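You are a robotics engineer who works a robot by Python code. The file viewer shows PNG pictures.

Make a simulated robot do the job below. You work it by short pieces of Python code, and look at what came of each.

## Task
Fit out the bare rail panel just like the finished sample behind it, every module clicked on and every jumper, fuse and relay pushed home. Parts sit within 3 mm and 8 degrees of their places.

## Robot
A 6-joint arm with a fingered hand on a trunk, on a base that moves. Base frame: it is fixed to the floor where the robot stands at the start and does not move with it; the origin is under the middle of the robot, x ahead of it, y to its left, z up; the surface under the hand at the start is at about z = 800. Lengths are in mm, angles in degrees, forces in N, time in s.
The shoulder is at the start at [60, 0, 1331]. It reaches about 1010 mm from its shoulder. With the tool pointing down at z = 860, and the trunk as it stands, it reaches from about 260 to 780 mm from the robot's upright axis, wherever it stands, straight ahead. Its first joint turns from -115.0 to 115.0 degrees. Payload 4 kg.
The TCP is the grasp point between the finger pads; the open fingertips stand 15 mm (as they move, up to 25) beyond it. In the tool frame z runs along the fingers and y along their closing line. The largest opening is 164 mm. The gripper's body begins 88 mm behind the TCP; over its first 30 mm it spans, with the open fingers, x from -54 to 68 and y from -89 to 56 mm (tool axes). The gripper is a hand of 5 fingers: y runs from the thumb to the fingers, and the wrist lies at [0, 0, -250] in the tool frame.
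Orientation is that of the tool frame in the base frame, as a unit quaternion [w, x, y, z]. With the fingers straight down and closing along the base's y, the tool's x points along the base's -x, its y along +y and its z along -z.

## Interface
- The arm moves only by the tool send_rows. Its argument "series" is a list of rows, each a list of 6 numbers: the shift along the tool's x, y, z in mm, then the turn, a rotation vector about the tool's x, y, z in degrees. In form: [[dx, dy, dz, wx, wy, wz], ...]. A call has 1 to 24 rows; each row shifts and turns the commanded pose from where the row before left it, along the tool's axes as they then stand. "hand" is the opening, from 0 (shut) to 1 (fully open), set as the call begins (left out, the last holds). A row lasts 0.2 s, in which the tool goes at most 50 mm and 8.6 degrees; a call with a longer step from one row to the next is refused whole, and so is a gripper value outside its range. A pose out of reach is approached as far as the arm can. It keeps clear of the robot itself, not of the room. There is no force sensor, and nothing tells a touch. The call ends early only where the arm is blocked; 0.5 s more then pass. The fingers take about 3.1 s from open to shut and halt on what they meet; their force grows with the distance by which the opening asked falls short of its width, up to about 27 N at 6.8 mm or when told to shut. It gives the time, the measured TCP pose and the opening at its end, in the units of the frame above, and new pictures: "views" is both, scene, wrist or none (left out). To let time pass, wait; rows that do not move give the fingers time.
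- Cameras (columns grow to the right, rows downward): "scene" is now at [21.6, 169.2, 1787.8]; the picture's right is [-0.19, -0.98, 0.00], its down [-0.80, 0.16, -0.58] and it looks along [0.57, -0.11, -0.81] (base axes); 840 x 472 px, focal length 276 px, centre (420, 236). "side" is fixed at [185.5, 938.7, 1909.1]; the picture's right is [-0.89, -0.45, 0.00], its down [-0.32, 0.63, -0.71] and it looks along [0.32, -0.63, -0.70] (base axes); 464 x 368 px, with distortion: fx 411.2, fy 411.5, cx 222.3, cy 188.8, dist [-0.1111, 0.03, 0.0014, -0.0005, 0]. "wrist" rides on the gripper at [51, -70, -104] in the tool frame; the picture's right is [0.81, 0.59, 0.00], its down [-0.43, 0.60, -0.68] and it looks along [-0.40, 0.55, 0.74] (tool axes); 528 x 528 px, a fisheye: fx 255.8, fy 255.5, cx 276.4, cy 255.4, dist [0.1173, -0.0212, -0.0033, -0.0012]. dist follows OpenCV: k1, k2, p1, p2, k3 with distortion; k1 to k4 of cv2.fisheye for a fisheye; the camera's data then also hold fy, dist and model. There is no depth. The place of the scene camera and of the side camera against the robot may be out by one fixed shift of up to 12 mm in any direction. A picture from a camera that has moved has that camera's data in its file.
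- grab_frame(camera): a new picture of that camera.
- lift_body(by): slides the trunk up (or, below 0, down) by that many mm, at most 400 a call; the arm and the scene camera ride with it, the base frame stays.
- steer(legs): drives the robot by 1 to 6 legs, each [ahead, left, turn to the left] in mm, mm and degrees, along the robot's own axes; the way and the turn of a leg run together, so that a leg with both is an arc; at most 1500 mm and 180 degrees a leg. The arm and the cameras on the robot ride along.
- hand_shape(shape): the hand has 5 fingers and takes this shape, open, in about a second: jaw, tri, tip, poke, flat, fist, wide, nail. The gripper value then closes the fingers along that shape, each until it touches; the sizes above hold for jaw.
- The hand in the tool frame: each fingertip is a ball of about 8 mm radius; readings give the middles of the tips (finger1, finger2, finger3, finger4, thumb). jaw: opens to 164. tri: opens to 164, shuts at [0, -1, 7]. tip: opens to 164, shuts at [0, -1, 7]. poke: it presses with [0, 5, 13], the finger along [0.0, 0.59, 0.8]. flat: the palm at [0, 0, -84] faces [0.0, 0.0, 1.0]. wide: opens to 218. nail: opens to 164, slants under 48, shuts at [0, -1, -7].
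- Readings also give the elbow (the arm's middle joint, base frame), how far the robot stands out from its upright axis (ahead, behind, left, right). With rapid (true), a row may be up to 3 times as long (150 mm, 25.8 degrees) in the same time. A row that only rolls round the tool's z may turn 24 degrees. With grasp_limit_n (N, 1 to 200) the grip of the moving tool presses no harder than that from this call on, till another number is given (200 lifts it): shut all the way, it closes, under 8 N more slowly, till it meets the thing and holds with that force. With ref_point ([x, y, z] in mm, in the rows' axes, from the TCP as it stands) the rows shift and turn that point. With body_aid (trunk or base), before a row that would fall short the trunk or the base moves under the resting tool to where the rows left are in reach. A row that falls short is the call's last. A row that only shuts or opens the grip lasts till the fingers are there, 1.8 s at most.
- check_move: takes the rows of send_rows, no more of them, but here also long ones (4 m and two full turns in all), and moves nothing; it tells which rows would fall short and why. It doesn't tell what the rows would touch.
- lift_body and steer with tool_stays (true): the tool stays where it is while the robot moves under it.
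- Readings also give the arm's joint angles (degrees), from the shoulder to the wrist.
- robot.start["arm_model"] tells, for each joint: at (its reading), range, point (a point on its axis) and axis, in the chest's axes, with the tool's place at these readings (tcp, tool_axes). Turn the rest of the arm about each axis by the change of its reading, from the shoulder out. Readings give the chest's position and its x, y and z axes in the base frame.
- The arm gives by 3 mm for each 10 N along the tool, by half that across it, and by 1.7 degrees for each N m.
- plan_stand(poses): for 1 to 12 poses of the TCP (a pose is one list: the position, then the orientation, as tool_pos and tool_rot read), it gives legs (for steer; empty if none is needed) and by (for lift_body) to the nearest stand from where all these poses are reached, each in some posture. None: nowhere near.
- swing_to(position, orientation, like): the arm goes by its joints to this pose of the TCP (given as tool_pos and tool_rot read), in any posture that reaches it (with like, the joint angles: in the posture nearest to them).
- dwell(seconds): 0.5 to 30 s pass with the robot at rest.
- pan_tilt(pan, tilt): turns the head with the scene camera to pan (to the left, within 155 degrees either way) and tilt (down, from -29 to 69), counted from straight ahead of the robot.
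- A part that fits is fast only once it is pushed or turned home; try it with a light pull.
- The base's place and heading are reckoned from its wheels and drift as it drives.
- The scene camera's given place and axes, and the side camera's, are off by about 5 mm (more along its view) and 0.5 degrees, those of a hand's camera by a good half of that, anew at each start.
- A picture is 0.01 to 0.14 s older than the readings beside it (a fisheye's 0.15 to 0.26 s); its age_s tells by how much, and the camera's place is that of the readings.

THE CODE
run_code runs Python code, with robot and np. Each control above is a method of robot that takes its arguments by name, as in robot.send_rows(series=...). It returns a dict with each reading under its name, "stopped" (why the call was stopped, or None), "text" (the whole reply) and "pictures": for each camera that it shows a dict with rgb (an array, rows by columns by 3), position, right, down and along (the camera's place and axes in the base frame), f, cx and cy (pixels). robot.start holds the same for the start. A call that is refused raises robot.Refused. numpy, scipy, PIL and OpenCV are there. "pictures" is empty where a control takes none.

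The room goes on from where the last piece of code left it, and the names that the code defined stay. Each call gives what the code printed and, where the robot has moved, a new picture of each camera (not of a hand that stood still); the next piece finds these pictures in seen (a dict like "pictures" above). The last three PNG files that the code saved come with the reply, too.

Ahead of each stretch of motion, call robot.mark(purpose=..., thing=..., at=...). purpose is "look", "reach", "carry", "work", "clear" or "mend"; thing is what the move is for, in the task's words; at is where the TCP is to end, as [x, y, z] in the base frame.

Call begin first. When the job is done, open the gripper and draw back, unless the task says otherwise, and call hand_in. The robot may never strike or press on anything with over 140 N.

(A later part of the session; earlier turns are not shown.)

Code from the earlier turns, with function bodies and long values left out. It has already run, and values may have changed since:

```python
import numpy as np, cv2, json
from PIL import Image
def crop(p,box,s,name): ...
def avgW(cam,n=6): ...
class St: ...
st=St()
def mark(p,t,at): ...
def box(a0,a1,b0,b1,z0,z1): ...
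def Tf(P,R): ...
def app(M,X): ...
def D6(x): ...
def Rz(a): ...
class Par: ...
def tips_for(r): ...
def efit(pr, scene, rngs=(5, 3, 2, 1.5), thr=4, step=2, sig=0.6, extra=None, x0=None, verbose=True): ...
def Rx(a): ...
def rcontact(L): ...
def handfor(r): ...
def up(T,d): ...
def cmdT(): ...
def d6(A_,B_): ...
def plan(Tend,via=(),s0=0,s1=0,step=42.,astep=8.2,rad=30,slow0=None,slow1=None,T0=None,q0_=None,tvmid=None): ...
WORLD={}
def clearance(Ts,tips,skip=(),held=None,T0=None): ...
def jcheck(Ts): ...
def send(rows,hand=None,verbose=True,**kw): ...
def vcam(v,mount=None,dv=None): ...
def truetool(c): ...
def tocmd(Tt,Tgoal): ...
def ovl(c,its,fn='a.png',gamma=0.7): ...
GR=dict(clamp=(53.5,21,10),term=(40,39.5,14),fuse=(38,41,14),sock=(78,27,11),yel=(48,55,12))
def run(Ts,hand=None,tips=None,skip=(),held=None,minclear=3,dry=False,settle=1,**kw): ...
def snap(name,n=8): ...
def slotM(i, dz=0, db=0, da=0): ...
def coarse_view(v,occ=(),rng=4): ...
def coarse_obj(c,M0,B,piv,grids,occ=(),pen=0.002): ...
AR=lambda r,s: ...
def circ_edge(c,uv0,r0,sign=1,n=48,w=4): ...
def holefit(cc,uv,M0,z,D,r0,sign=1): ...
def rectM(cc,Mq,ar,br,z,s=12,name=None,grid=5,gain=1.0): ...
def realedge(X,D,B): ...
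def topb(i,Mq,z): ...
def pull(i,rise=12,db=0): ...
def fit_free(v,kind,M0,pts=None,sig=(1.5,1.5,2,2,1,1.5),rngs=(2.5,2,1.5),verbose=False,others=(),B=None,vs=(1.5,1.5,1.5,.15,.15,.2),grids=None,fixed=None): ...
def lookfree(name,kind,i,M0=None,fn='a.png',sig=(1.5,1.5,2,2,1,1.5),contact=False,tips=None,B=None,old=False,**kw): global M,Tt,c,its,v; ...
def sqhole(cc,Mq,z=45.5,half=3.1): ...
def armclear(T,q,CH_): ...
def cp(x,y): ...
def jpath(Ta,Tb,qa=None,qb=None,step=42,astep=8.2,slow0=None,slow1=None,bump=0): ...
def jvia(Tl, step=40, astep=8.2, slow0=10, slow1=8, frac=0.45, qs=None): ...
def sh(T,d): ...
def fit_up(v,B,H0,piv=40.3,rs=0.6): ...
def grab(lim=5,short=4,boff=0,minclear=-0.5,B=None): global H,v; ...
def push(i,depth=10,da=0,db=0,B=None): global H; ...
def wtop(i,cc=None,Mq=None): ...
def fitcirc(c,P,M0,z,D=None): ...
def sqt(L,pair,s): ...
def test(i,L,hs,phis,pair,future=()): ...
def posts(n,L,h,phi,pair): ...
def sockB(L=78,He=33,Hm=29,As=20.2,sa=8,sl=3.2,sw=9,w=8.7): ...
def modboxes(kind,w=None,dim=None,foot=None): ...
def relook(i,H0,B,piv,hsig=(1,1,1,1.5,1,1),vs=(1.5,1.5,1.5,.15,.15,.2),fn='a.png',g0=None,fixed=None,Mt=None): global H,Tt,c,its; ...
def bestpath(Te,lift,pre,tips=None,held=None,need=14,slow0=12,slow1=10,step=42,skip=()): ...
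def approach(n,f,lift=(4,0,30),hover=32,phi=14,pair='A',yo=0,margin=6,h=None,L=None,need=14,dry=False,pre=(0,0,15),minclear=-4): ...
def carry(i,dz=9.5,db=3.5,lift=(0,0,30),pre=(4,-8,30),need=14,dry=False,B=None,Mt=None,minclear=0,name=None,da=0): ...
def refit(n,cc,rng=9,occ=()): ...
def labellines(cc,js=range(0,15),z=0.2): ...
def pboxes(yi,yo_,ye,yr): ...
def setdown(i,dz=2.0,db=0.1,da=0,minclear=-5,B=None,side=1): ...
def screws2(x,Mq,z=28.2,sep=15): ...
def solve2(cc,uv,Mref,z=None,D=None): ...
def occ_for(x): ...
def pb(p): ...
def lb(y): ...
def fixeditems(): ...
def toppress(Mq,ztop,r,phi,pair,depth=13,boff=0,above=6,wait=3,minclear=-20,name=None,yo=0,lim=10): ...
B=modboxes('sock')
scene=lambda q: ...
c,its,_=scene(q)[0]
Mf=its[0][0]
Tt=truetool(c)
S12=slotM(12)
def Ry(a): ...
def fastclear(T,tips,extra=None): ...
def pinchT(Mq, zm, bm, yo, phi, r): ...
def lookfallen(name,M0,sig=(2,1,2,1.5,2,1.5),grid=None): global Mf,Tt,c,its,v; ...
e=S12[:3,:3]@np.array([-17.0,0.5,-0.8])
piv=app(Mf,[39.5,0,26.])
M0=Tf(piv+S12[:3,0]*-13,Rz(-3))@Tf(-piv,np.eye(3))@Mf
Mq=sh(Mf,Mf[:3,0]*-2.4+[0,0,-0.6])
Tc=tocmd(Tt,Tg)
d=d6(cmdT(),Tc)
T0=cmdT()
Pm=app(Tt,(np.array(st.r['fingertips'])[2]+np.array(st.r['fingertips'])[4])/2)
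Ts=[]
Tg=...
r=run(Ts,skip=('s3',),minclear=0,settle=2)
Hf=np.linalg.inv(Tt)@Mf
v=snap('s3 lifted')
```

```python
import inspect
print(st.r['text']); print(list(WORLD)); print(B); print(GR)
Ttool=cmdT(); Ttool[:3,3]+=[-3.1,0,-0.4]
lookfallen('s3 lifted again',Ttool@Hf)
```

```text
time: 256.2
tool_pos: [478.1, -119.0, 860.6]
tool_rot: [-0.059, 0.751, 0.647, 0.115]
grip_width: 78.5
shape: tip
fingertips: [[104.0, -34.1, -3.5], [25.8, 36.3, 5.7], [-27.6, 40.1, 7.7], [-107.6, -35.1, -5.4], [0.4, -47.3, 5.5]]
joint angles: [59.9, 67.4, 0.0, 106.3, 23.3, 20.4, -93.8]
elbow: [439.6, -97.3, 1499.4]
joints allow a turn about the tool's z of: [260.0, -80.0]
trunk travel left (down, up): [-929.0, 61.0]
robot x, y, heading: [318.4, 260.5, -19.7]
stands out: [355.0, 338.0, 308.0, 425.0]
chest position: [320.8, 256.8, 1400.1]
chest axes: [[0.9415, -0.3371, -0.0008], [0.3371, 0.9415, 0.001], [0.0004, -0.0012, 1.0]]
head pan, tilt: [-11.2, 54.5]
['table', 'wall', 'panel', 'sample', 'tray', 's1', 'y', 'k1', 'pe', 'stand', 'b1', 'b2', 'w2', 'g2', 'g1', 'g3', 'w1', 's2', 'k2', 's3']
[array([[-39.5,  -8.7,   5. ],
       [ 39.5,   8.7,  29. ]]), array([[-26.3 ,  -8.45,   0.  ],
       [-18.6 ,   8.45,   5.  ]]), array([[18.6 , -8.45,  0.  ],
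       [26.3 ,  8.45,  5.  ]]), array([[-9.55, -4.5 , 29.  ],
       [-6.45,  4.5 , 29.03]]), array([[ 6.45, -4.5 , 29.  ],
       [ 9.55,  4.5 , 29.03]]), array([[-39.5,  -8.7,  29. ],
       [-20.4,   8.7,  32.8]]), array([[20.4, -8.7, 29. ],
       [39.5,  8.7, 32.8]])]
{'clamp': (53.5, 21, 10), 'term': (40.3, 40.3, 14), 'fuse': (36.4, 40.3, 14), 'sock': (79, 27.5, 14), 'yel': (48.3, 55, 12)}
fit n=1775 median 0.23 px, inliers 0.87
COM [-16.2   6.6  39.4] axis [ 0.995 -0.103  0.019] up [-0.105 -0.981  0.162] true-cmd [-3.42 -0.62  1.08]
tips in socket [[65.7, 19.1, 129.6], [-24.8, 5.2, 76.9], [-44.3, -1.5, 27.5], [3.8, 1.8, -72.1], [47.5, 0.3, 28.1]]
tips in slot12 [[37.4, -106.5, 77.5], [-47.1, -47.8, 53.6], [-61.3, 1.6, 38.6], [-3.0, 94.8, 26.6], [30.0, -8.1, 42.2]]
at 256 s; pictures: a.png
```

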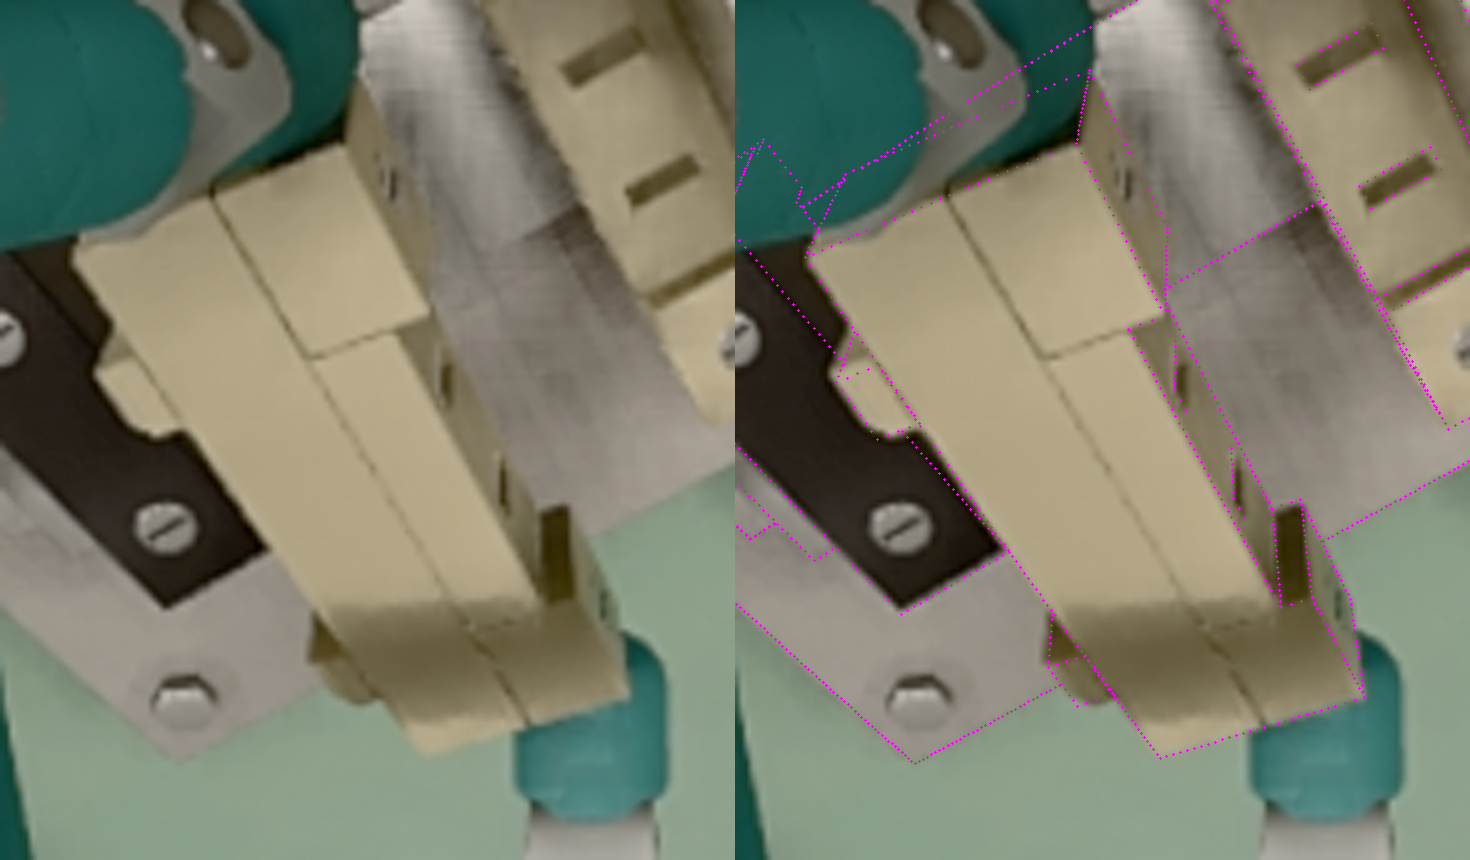

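```python
Image.fromarray(v['rgb'].astype(np.uint8)).resize((1056,1056),Image.BICUBIC).save('a.png')
s_=avgW('scene',6); Image.fromarray(s_['rgb'].astype(np.uint8)).resize((1680,944),Image.BICUBIC).save('b.png')
```

```text
at 256 s; pictures: a.png, b.png
```

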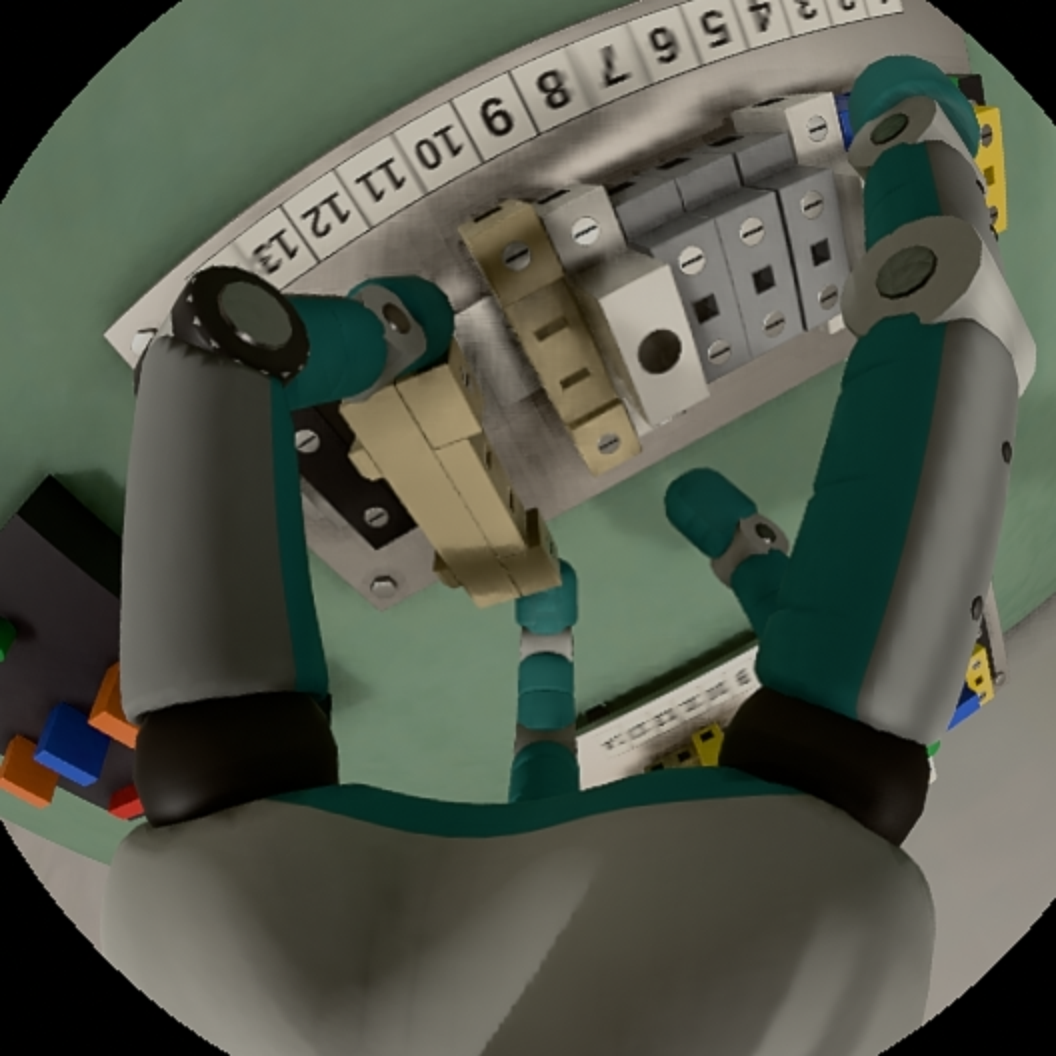

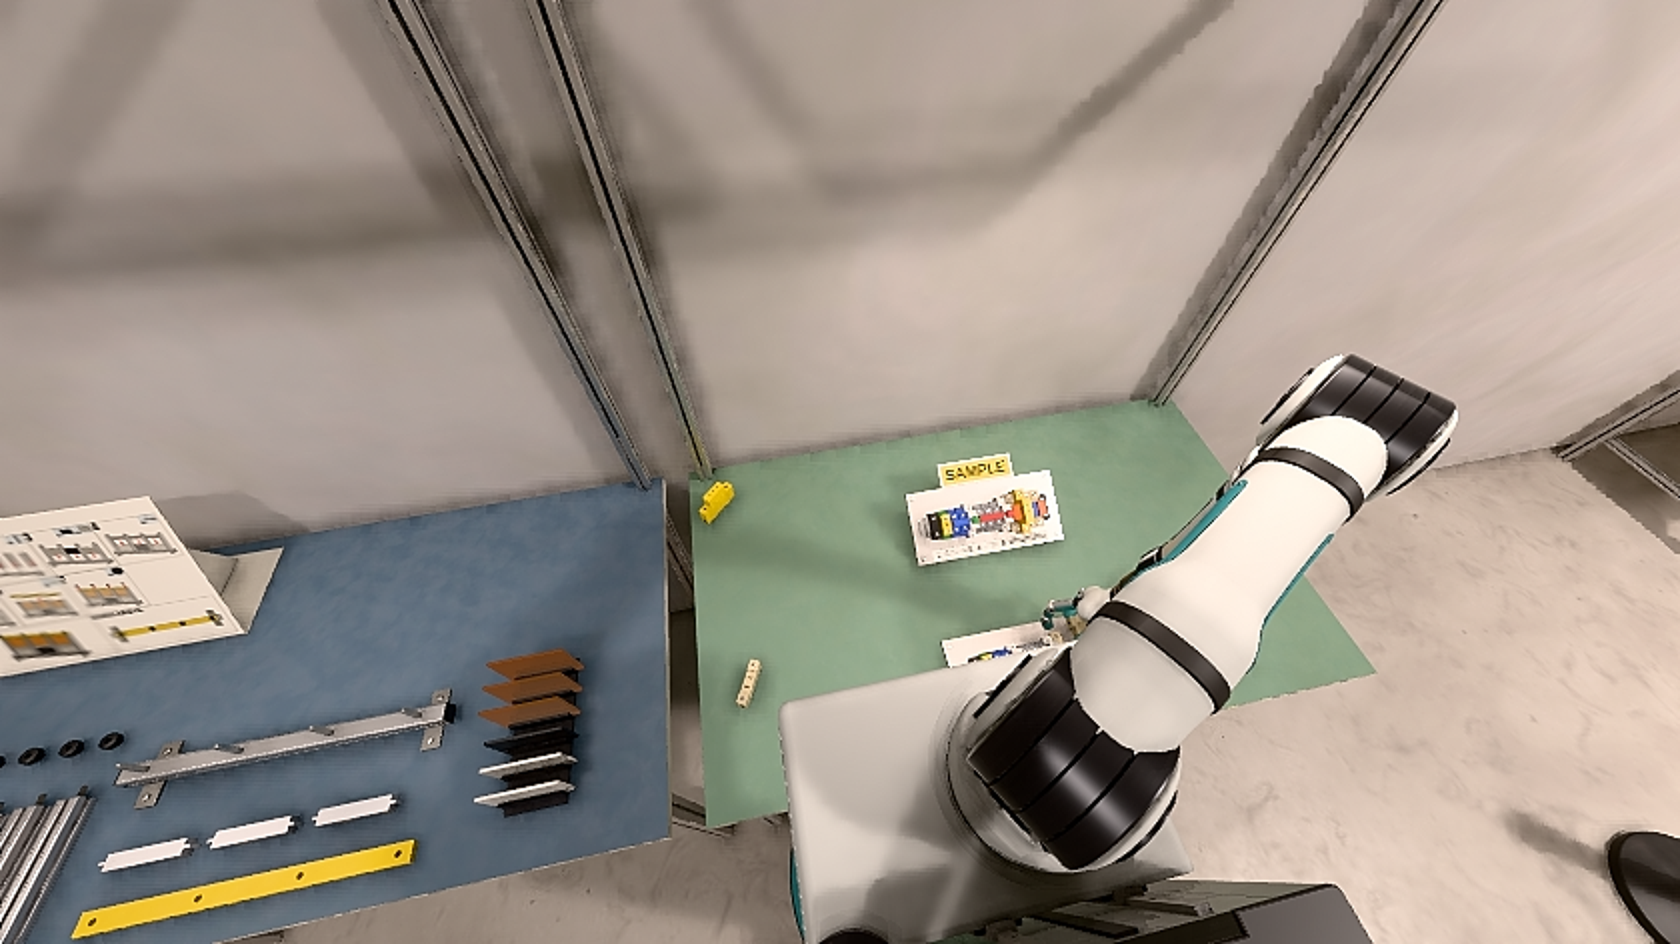

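```python
WORLD.pop('s3',None)
Mk,Bk=WORLD['k2']; Xk=np.linalg.inv(S12)@Mk; print(np.round(Xk,3),Bk)
Hf=np.linalg.inv(Tt)@Mf; tipsS=app(np.linalg.inv(Hf),v['tips']); PAX=(tipsS[2]+tipsS[4])/2; PAX[0]=0; print('axis pt',PAX)
E=np.array([-0.5,app(Xk,[0,-8.45,27.4])[1],app(Xk,[0,-8.45,27.4])[2]]); print('edge',E)
def Mroll(th,s,de): return S12@Tf(E,Rx(90-th))@Tf([0,s,-de],np.eye(3))
def rollH(H_,ang,P_): # socket turned by ang (feet down) about the pinch axis, in the tool
    return H_@Tf(P_,Rx(-ang))@Tf(-P_,np.eye(3))
T_start=Mroll(18,4.3,-2.0)@np.linalg.inv(Hf)
Ts=plan(tocmd(Tt,T_start),via=[(st.P+tocmd(Tt,T_start)[:3,3])/2+[0,1.5,4]],step=10,slow1=5)
Ttrue=[Tt@np.linalg.inv(cmdT())@T for T in Ts]
for T in Ttrue: print(np.round(app(np.linalg.inv(S12)@T@Hf,PAX),1),clearance([T],v['tips'],held=(Hf,B)))
for th in(18,30,45,60,75,90):
    dphi=7*(th-18)/72; T=Mroll(th,4.3,1.5)@np.linalg.inv(rollH(Hf,th-18+dphi,PAX)); print(th,np.round(app(np.linalg.inv(S12)@T,v['tips']),0).tolist(),clearance([T],v['tips'])[:2],jcheck([T]))
```

```text
[[ 1.   -0.    0.    0.  ]
 [-0.    1.    0.   36.65]
 [ 0.    0.    1.    0.  ]
 [ 0.    0.    0.    1.  ]] [array([[-27.  ,  -8.45,   5.  ],
       [ 27.  ,   8.45,  27.4 ]]), array([[-26.3 ,  -8.45,   0.  ],
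       [-18.6 ,   8.45,   5.  ]]), array([[18.6 , -8.45,  0.  ],
       [26.3 ,  8.45,  5.  ]])]
axis pt [ 0.         -0.59337137 27.75610722]
edge [-0.5 28.2 27.4]
[-10.9  -2.5  43. ] [(4.6, 'k2', 'held', '1/1'), (13.2, 'w1', 'f2', '1/1'), (16.3, 's2', 'held', '1/1'), (19.5, 'g3', 'f2', '1/1')]
[-4.5 -0.6 42.1] [(3.8, 'k2', 'held', '1/1'), (6.4, 'w1', 'f2', '1/1'), (17.3, 'g3', 'f2', '1/1'), (17.3, 'panel', 'f4', '1/1')]
[-0.5  1.  40.1] [(2.5, 'w1', 'f2', '1/1'), (3.2, 'k2', 'held', '1/1'), (13.4, 'table', 'f4', '1/1'), (13.7, 'panel', 'f4', '1/1')]
18 [[65.0, -86.0, 89.0], [-25.0, -41.0, 60.0], [-45.0, 4.0, 38.0], [3.0, 100.0, 11.0], [47.0, 4.0, 40.0]] [(2.7, 'w1', 'f2', '1/1'), (12.4, 'table', 'f4', '1/1')] jmargin [47, 84, 48, 145, 48, 72] maxstep [5, 3, 8, 5, 13, 6] min|q6| 20 end [65, 71, 99, 19, 33, -100]
30 [[65.0, -84.0, 92.0], [-25.0, -38.0, 63.0], [-45.0, 7.0, 43.0], [3.0, 104.0, 17.0], [47.0, 7.0, 45.0]] [(6.5, 'w1', 'f2', '1/1'), (19.0, 'table', 'f4', '1/1')] jmargin [47, 85, 47, 146, 49, 73] maxstep [5, 2, 6, 5, 12, 6] min|q6| 20 end [65, 70, 100, 18, 32, -99]
45 [[65.0, -81.0, 95.0], [-25.0, -34.0, 67.0], [-45.0, 12.0, 48.0], [3.0, 109.0, 24.0], [47.0, 12.0, 50.0]] [(11.6, 'w1', 'f2', '1/1'), (22.2, 'k2', 'f3', '1/1')] jmargin [47, 86, 46, 146, 50, 73] maxstep [5, 1, 5, 5, 10, 5] min|q6| 20 end [65, 69, 101, 18, 31, -99]
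60 [[65.0, -76.0, 96.0], [-25.0, -28.0, 69.0], [-45.0, 18.0, 51.0], [3.0, 116.0, 30.0], [47.0, 18.0, 53.0]] [(16.8, 'w1', 'f2', '1/1'), (22.3, 'k2', 'f3', '1/1')] jmargin [47, 86, 45, 147, 52, 74] maxstep [5, 0, 5, 6, 9, 5] min|q6| 20 end [65, 68, 102, 17, 29, -98]
75 [[65.0, -70.0, 95.0], [-25.0, -22.0, 70.0], [-45.0, 25.0, 53.0], [3.0, 123.0, 35.0], [47.0, 25.0, 55.0]] [(21.8, 'w1', 'f2', '1/1'), (22.5, 'k2', 'f3', '1/1')] jmargin [47, 85, 45, 147, 53, 74] maxstep [5, 0, 4, 7, 8, 4] min|q6| 20 end [65, 67, 102, 17, 28, -98]
90 [[65.0, -64.0, 92.0], [-25.0, -15.0, 69.0], [-45.0, 32.0, 53.0], [3.0, 130.0, 37.0], [47.0, 32.0, 55.0]] [(22.3, 'tray', 'f4', '1/1'), (22.4, 'k2', 'f3', '1/1')] jmargin [47, 85, 45, 148, 54, 75] maxstep [5, 0, 4, 7, 6, 4] min|q6| 20 end [65, 67, 102, 16, 27, -97]
at 256 s; pictures: none, as the robot has not moved
```

```python
mark('mend','relay socket',T_start[:3,3])
run(Ts,minclear=0,held=(Hf,B))
def lookroll(name,M0,sig=(1.5,1,1.5,3,1.2,1.2),rg=12):
    global v,c,its,Tt,Mf,Hf,PAX
    v=snap(name); c=vcam(v); dv0=coarse_view(v,[(M0,B),(slotM(12),[box(-60,45,-25,25,0,30)])]); c=vcam(v,dv=dv0)
    M0=truetool(c)@np.linalg.inv(Tpred)@M0
    M1,g=coarse_obj(c,M0,B,PAX,[AR(1,1),AR(2,1),AR(3,1),AR(rg,2),[0],[0]],occ=fixeditems()[2:],pen=0.0005)
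    pr=Par(); pr.add('v',np.zeros(6),(1.5,1.5,1.5,.08,.08,.12)); pr.add('m',np.zeros(6),sig); o=Tf(PAX,np.eye(3)); oi=np.linalg.inv(o)
    scene=lambda q:[(vcam(v,dv=q['v']),[(M1@o@D6(q['m'])@oi,B)]+fixeditems(),[])]
    q=efit(pr,scene,(2.5,2,1.5),thr=2.5,step=2,x0=np.r_[dv0,np.zeros(6)]); c,its,_=scene(q)[0]; v['dv']=q['v']; Mf=its[0][0]; Tt=truetool(c); X=np.linalg.inv(S12)@Mf; Hf=np.linalg.inv(Tt)@Mf
    t=app(np.linalg.inv(Hf),v['tips']); PAX=(t[2]+t[4])/2; PAX[0]=0
    print('g',g,'theta %.1f'%np.degrees(np.arctan2(X[2,2],-X[1,2])),'axis',np.round(X[:3,0],3),'axis pt',np.round(app(X,PAX),1),'edge in socket',np.round(app(np.linalg.inv(X),E),1),'true-cmd',np.round(Tt[:3,3]-st.P,2)); print('tips in socket',np.round(t,1).tolist()); ovl(c,its,'a.png')
Tpred=T_start; lookroll('s3 at edge',T_start@Hf,rg=4)
```

```text
3 rows; jmargin [48, 84, 43, 143, 48, 73] maxstep [2, 1, 3, 2, 5, 2] min|q6| 20 end [64, 71, 99, 19, 33, -99] | clear [(3.8, 'k2', 'held', '9/9'), (4.3, 'w1', 'f2', '9/9'), (12.5, 'table', 'f4', '9/9')]
t 257.2 cmd [473.9  39.8 861. ] err [-1.5 -0.3 -1.3] rot [ 0.19 -0.08  0.11] grip 78.5 chest z 1400.1
fit n=2024 median 0.28 px, inliers 0.86
g [ 0.  0.  0. -2.  0.  0.] theta 18.1 axis [ 1.    -0.002  0.002] axis pt [-0.6  1.3 39.3] edge in socket [-0.  -3.8 -1.6] true-cmd [-3.17 -0.85  0.16]
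tips in socket [[65.9, 17.9, 129.4], [-24.8, 4.6, 76.9], [-44.5, -1.7, 27.5], [3.2, 2.2, -72.1], [47.3, -0.1, 27.8]]
at 257 s; pictures: scene, wrist, side, a.png
```

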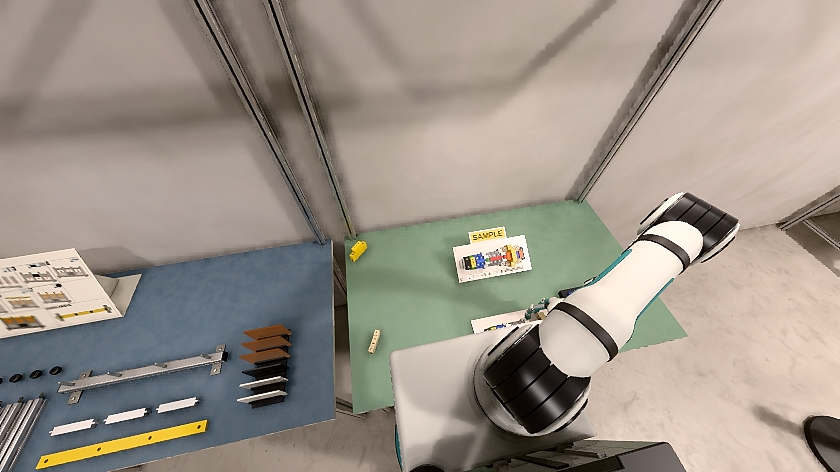

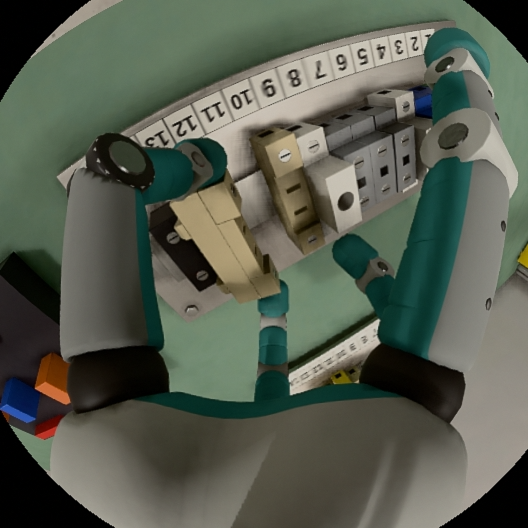

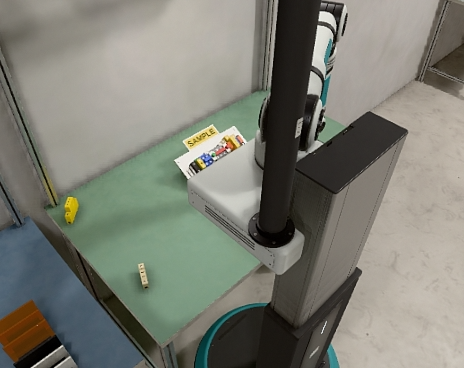

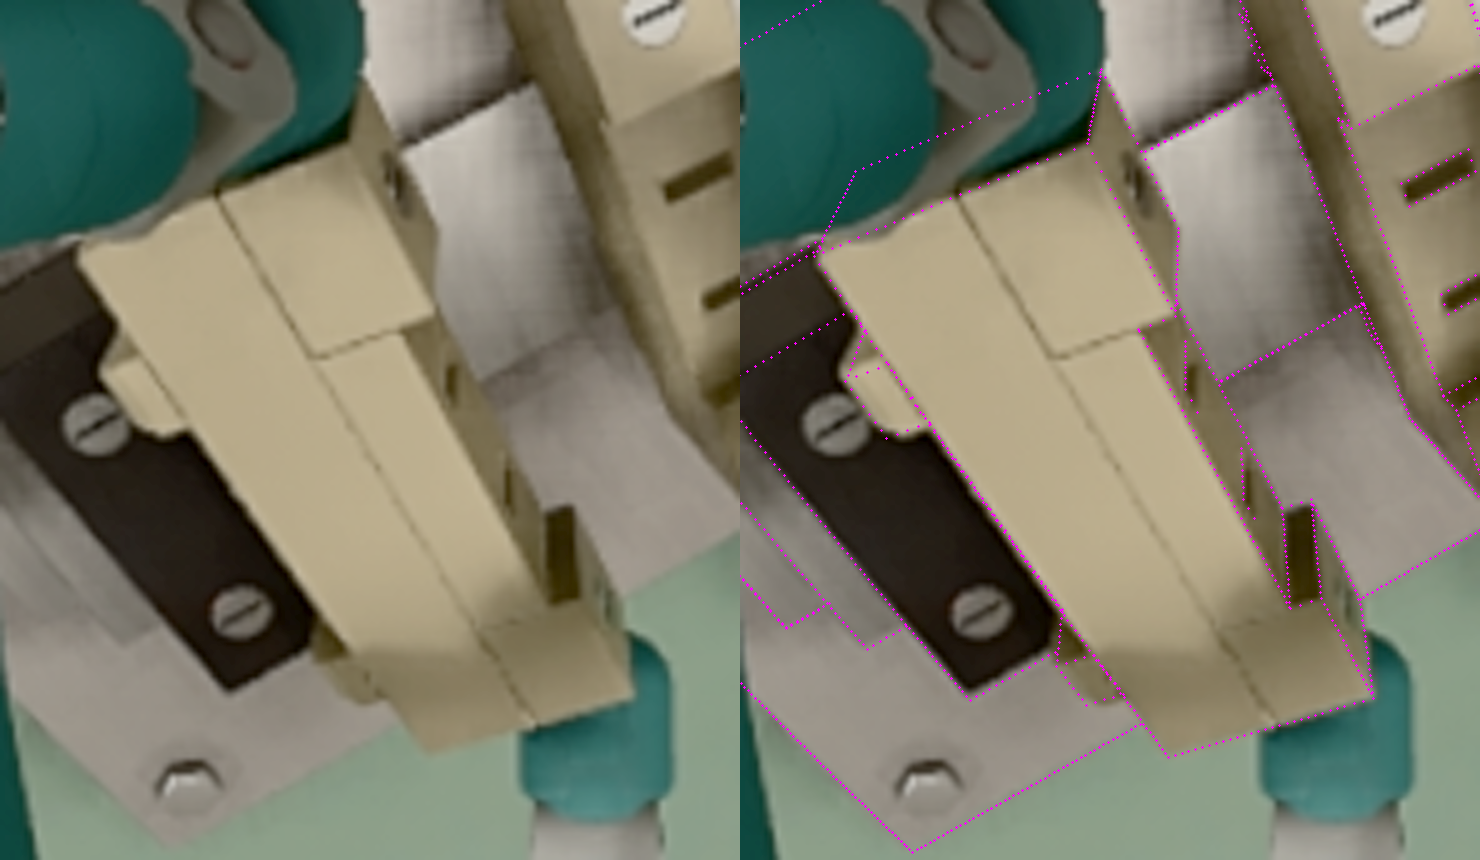

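```python
def arc(seq,th0,dphi_rate=0.1):
    out=[]
    for th,s,de,zc in seq:
        Hn=rollH(Hf,(th-th0)*(1+dphi_rate),PAX); T=Mroll(th,s,de)@np.linalg.inv(Hn); out.append((up(tocmd(Tt,T),zc),T,Hn))
    return out
A=arc([(18,4.2,0.8,0.4),(23,4.2,1.3,1.0),(30,4.2,1.4,1.3),(38,4.2,1.4,1.4),(46,4.2,1.4,1.4),(54,4.2,1.4,1.4)],18.1)
mark('mend','relay socket',A[-1][1][:3,3])
run([a[0] for a in A],minclear=0)
Tpred=A[-1][1]; lookroll('s3 half rolled',Tpred@A[-1][2],rg=36)
```

```text
6 rows; jmargin [48, 84, 45, 145, 48, 73] maxstep [0, 1, 1, 0, 1, 0] min|q6| 30 end [64, 68, 102, 18, 30, -98] | clear [(4.2, 'w1', 'f2', '1/18'), (12.5, 'table', 'f4', '3/18'), (13.2, 'panel', 'f4', '1/18')]
t 258.7 cmd [473.7  26.3 873. ] err [0.3 0.5 1.5] rot [0.04 0.3  0.25] grip 78.2 chest z 1400.1
fit n=1986 median 0.26 px, inliers 0.88
g [ 1.  0.  1. 24.  0.  0.] theta 30.0 axis [ 1.    -0.013  0.002] axis pt [-0.7 14.1 52.6] edge in socket [  0.  -15.1   2.5] true-cmd [-2.73  0.52  0.36]
tips in socket [[66.8, -8.5, 129.5], [-24.5, -8.3, 76.4], [-44.1, 0.6, 27.3], [1.9, 27.8, -68.6], [45.3, -1.2, 27.3]]
at 259 s; pictures: scene, wrist, side, a.png
```

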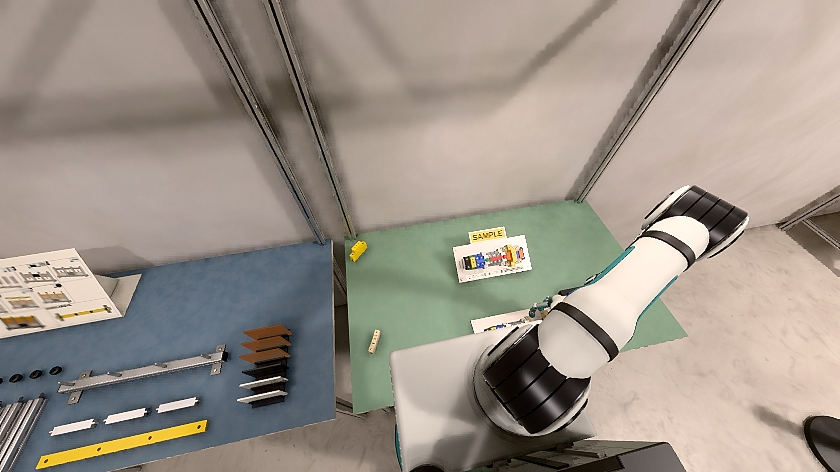

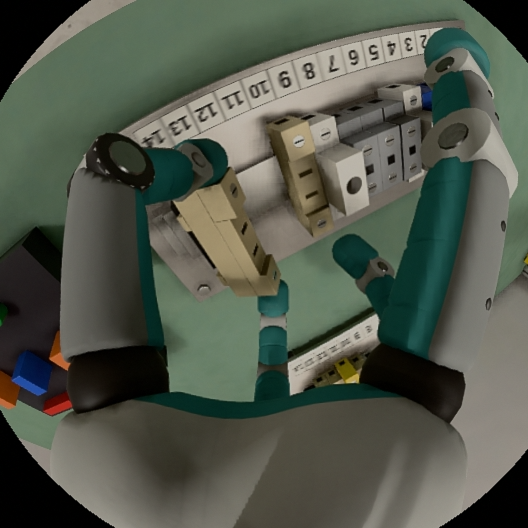

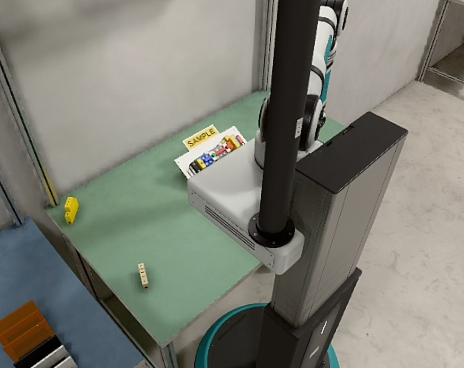

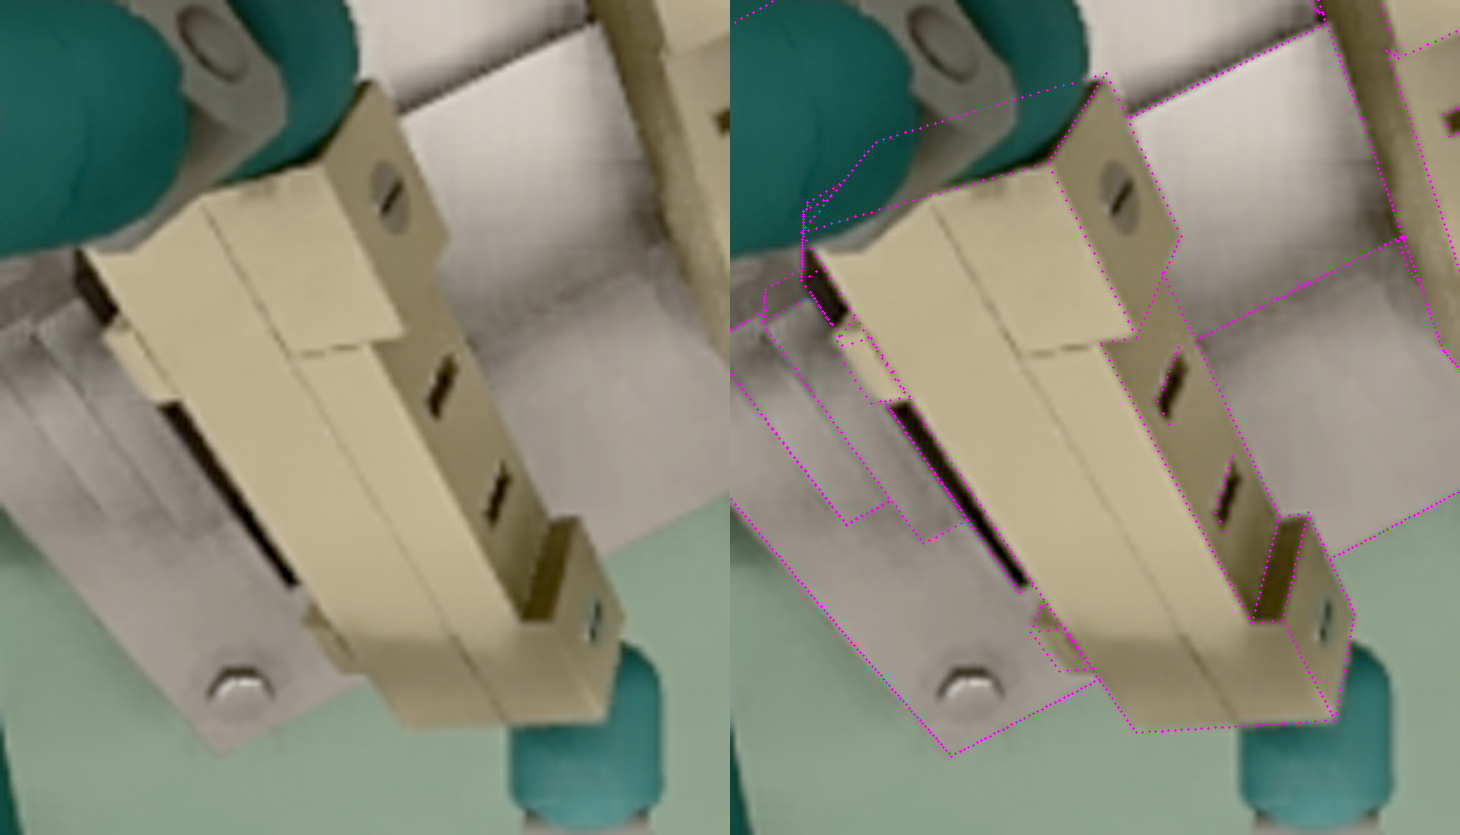

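```python
T_start=Mroll(35,3.2,-0.8)@np.linalg.inv(Hf); Tm=Mroll(33,8,-3.0)@np.linalg.inv(Hf)
Ts=[tocmd(Tt,Tm),tocmd(Tt,Mroll(35,4.5,-2.0)@np.linalg.inv(Hf)),tocmd(Tt,T_start)]
for T in [Tm,T_start]: print(np.round(app(np.linalg.inv(S12)@T@Hf,PAX),1),clearance([T],v['tips'],held=(Hf,B)))
mark('mend','relay socket',T_start[:3,3]); run(Ts,minclear=0)
Tpred=T_start; lookroll('s3 at edge 2',T_start@Hf,rg=4)
```

```text
[-0.5  7.  50.4] [(3.0, 'k2', 'held', '1/1'), (11.8, 'w1', 'f2', '1/1'), (23.5, 'table', 'f4', '1/1'), (23.8, 'panel', 'held', '1/1')]
[-0.5  6.9 45.9] [(3.1, 'k2', 'held', '1/1'), (9.5, 'w1', 'f2', '1/1'), (15.7, 'table', 'f4', '1/1'), (18.7, 'panel', 'held', '1/1')]
3 rows; jmargin [47, 84, 47, 146, 45, 72] maxstep [0, 2, 2, 0, 4, 1] min|q6| 30 end [65, 71, 97, 18, 36, -100] | clear [(10.3, 'w1', 'f2', '9/9'), (16.0, 'table', 'f4', '9/9'), (19.7, 'panel', 'f4', '9/9')]
t 259.7 cmd [473.4  32.5 867.1] err [-0.1  0.7 -0.3] rot [0.08 0.01 0.12] grip 78.2 chest z 1400.1
fit n=2058 median 0.26 px, inliers 0.89
g [ 0. -1.  0.  4.  0.  0.] theta 29.6 axis [ 1.    -0.001 -0.001] axis pt [-0.1  8.5 46.5] edge in socket [-0.4 -6.9  0.6] true-cmd [-3.25 -0.95  0.96]
tips in socket [[66.9, 0.9, 129.7], [-24.4, -3.8, 76.8], [-44.0, 0.8, 27.2], [1.9, 19.5, -70.8], [45.4, -0.9, 27.3]]
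at 260 s; pictures: scene, wrist, side, a.png
```

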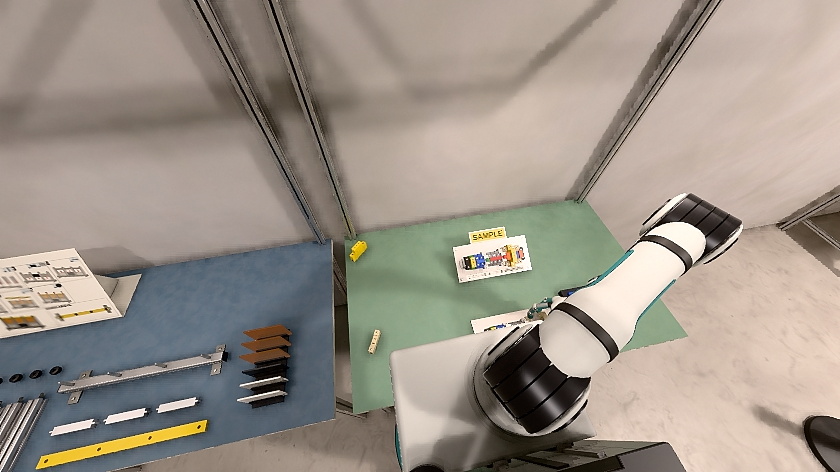

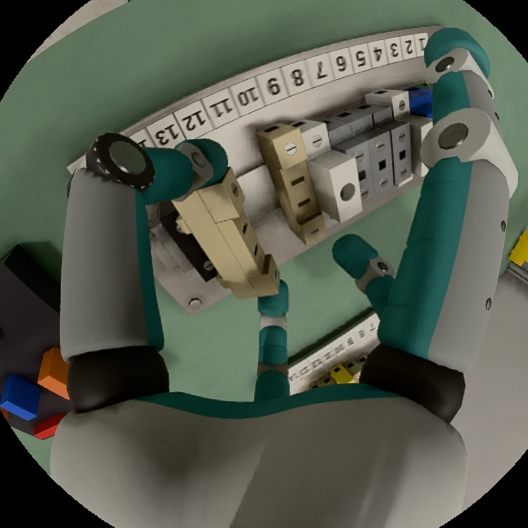

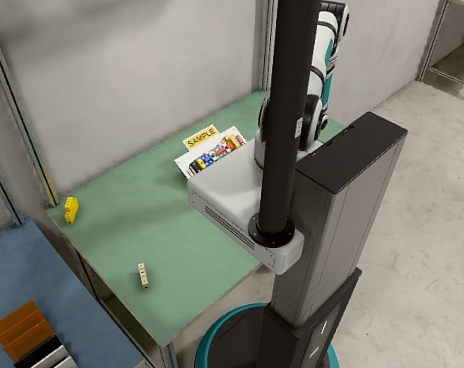

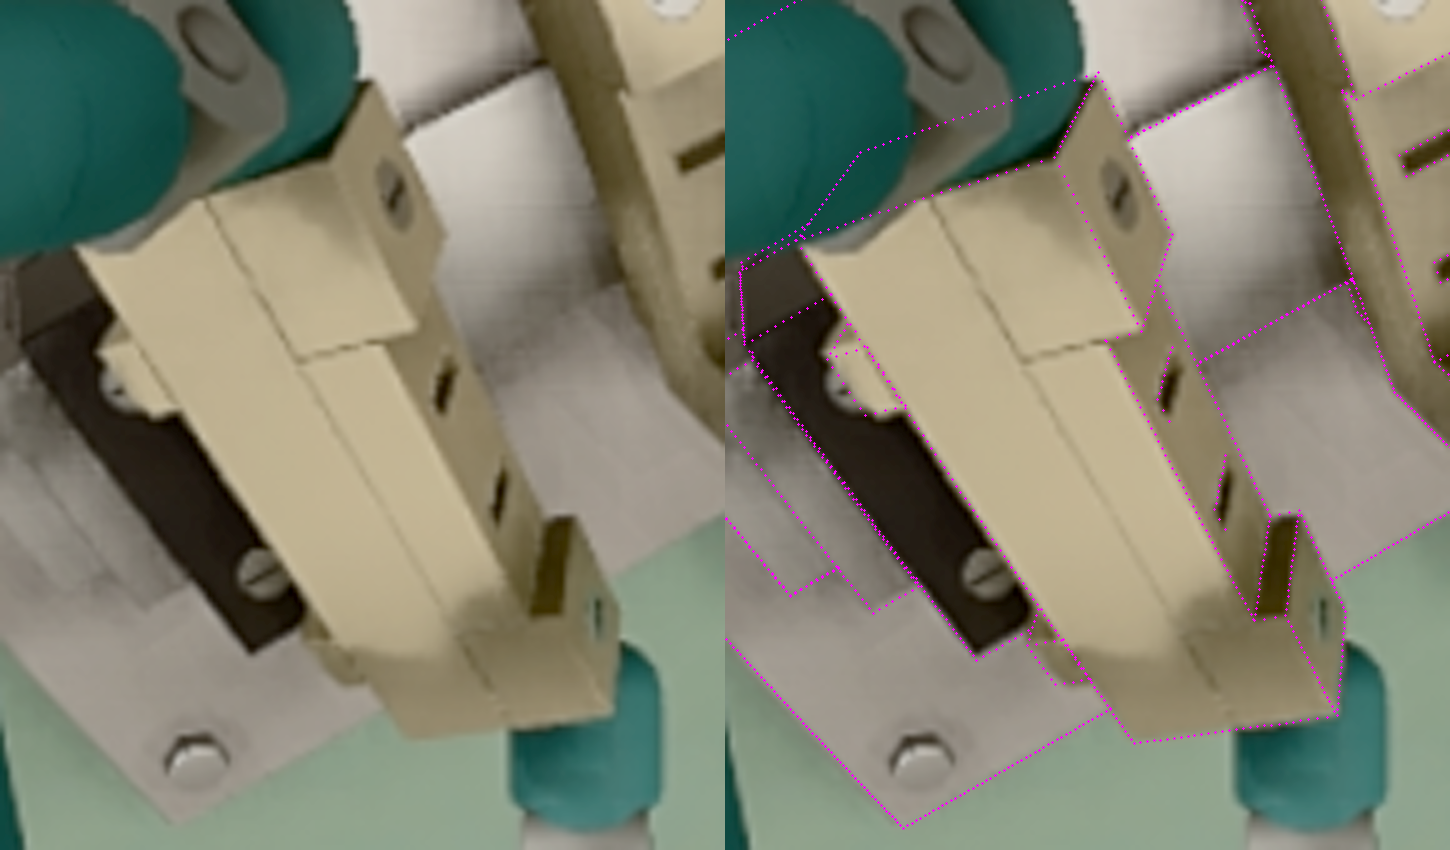

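```python
def arc(seq,th0,dphi_rate=0.1):
    out=[]
    for th,s,de,bc,zc in seq:
        Hn=rollH(Hf,(th-th0)*(1+dphi_rate),PAX); T=Mroll(th,s,de)@np.linalg.inv(Hn); out.append((sh(tocmd(Tt,T),S12[:3,:3]@np.array([0,bc,zc])),T,Hn))
    return out
A=arc([(29.6,6.5,2.4,1.0,0),(34,6.5,2.7,1.3,0.3),(41,6.5,2.8,1.3,0.5),(48,6.5,2.9,1.3,0.5),(55,6.5,3.0,1.3,0.5),(62,6.5,3.0,1.3,0.5)],29.6,0.08)
mark('mend','relay socket',A[-1][1][:3,3])
run([a[0] for a in A],minclear=0)
Tpred=A[-1][1]; lookroll('s3 rolled 2',Tpred@A[-1][2],rg=36)
```

```text
6 rows; jmargin [47, 84, 49, 147, 45, 73] maxstep [0, 1, 1, 0, 1, 0] min|q6| 34 end [65, 69, 98, 16, 34, -98] | clear [(10.4, 'w1', 'f2', '1/18'), (14.7, 'table', 'f4', '3/18'), (19.9, 'k2', 'th', '17/18')]
t 261.5 cmd [473.8  17.7 872.4] err [0.3 1.1 0.5] rot [-0.11 -0.12  0.08] grip 78.2 chest z 1400.1
fit n=1865 median 0.26 px, inliers 0.90
g [ 0.  0.  0. 28.  0.  0.] theta 31.8 axis [ 1.    -0.003 -0.01 ] axis pt [-1.8 24.6 52.2] edge in socket [  1.6 -18.9  11.5] true-cmd [-2.22 -1.75  0.82]
tips in socket [[66.9, -7.2, 130.0], [-24.2, -7.9, 76.6], [-43.7, 0.8, 27.4], [2.3, 28.0, -68.4], [45.7, -0.3, 27.7]]
at 261 s; pictures: scene, wrist, side, a.png
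```

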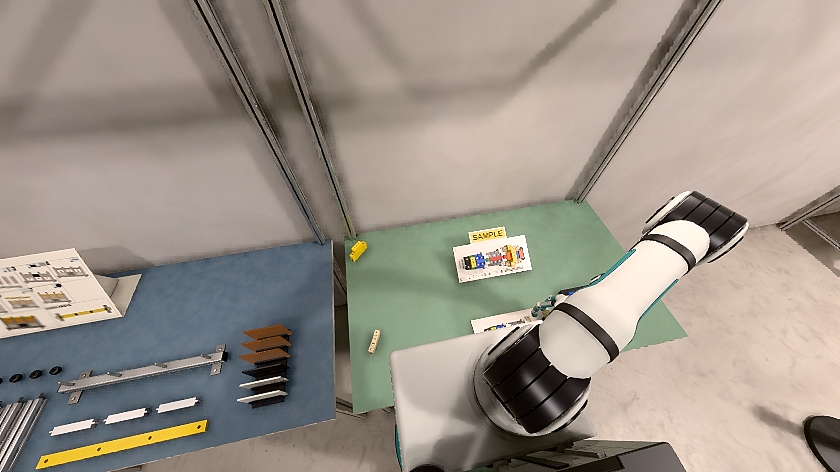

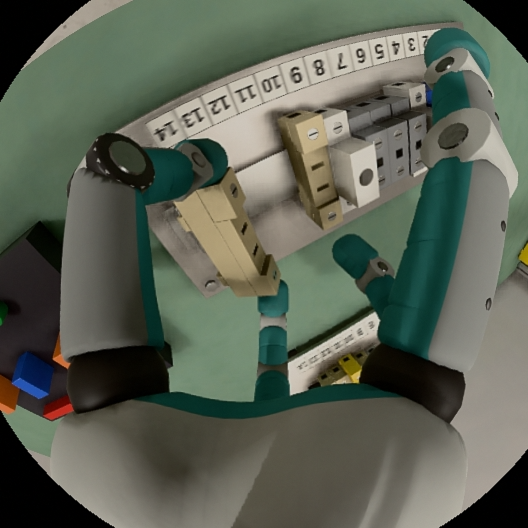

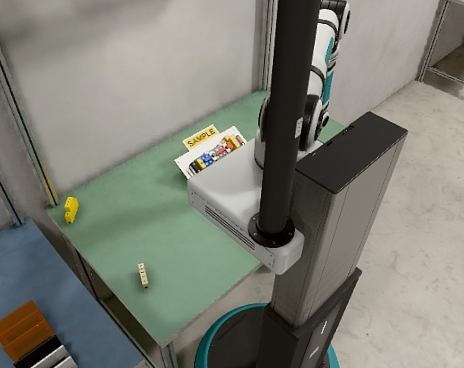

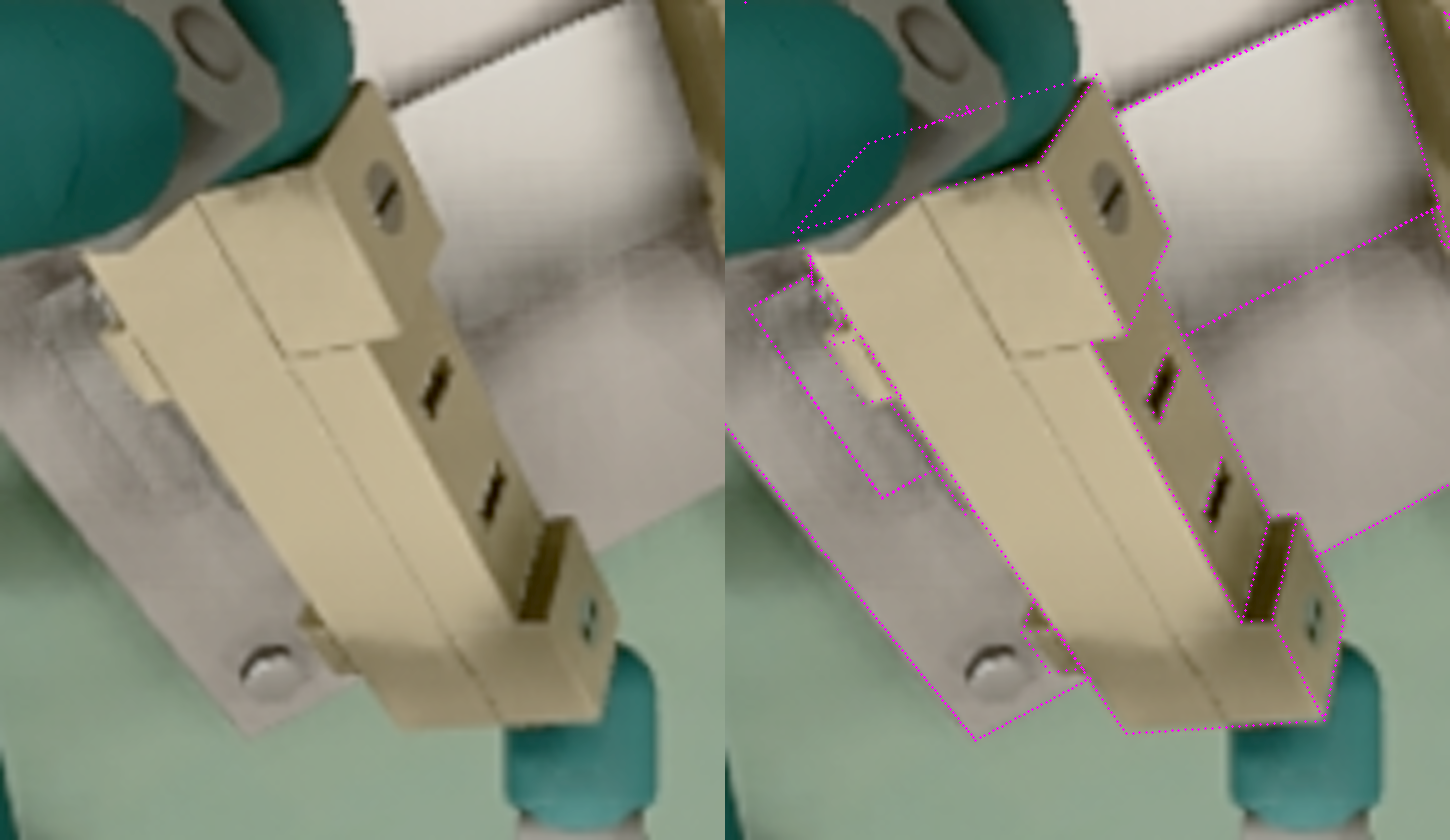

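```python
def Max(P3,th): # socket pose with its pinch axis point at P3 (slot-12 frame), at angle th
    return S12@Tf(np.array(P3,float),Rx(90-th))@Tf(-PAX,np.eye(3))
th0=31.8; Hi=np.linalg.inv(Hf)
T_start=Max([-4.3,-2.0,28.6],th0)@Hi
Tv=Max([-4.8,-3.2,51],th0)@Hi
Tc=tocmd(Tt,T_start); Ts=plan(Tc,via=[tocmd(Tt,Tv)[:3,3]],step=13,slow1=4,rad=9)
for T in Ts:
    Tr=Tt@np.linalg.inv(cmdT())@T; print(np.round(app(np.linalg.inv(S12)@Tr@Hf,PAX),1),clearance([Tr],v['tips'],held=(Hf,B))[:4])
```

```text
[-3.  13.5 51.7] [(2.2, 'k2', 'held', '1/1'), (15.8, 'w1', 'f2', '1/1'), (21.1, 'panel', 'held', '1/1'), (26.5, 'table', 'f4', '1/1')]
[-4.2  2.4 50.8] [(7.1, 'k2', 'held', '1/1'), (11.8, 'w1', 'f2', '1/1'), (23.9, 'panel', 'held', '1/1'), (24.3, 'g3', 'f2', '1/1')]
[-4.6 -2.7 41.9] [(5.1, 'w1', 'f2', '1/1'), (7.6, 'k2', 'held', '1/1'), (14.0, 'panel', 'f4', '1/1'), (14.8, 'g3', 'f2', '1/1')]
[-4.4 -2.3 33.3] [(2.1, 'w1', 'f2', '1/1'), (2.7, 'k2', 'held', '1/1'), (6.5, 'panel', 'held', '1/1'), (8.2, 'table', 'f4', '1/1')]
[-4.3 -2.  28.6] [(1.8, 'panel', 'held', '1/1'), (2.0, 'w1', 'f2', '1/1'), (2.4, 'k2', 'held', '1/1'), (3.5, 'table', 'f4', '1/1')]
at 261 s; pictures: none, as the robot has not moved
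```

```python
mark('mend','relay socket',T_start[:3,3]); run(Ts,minclear=0)
Tpred=T_start; lookroll('s3 at wall',T_start@Hf,rg=6)
X=np.linalg.inv(S12)@Mf; print('upper corner',app(X,[0,8.45,0]).round(1),'lower',app(X,[0,-8.45,0]).round(1)); print(np.round(app(np.linalg.inv(S12)@Tt,v['tips']),1).tolist())
```

```text
5 rows; jmargin [48, 83, 46, 145, 48, 73] maxstep [1, 1, 2, 1, 1, 0] min|q6| 31 end [63, 72, 99, 18, 31, -99] | clear [(2.6, 'table', 'f4', '15/15'), (3.9, 'w1', 'f2', '15/15'), (4.4, 'panel', 'f4', '15/15')]
t 263.0 cmd [476.2  44.3 848.9] err [-0.7  0.6  0.6] rot [ 0.21 -0.3  -0.34] grip 78.2 chest z 1400.1
fit n=2028 median 0.28 px, inliers 0.85
g [ 0.  0.  0. -2.  0.  0.] theta 31.9 axis [ 1.    -0.002 -0.   ] axis pt [-3.5 -3.7 28.6] edge in socket [ 2.9 16.1 -0.1] true-cmd [-2.79 -0.05  0.8 ]
tips in socket [[66.9, -7.3, 130.0], [-24.2, -7.9, 76.6], [-43.7, 0.8, 27.5], [2.4, 27.9, -68.4], [45.7, -0.4, 27.7]]
upper corner [-3.5 24.  21. ] lower [-3.5 15.1  6.7]
[[63.2, -94.8, 76.4], [-27.8, -49.6, 47.7], [-47.2, -3.2, 29.0], [-0.9, 92.4, 1.4], [42.2, -4.3, 28.1]]
at 263 s; pictures: scene, wrist, side, a.png
```

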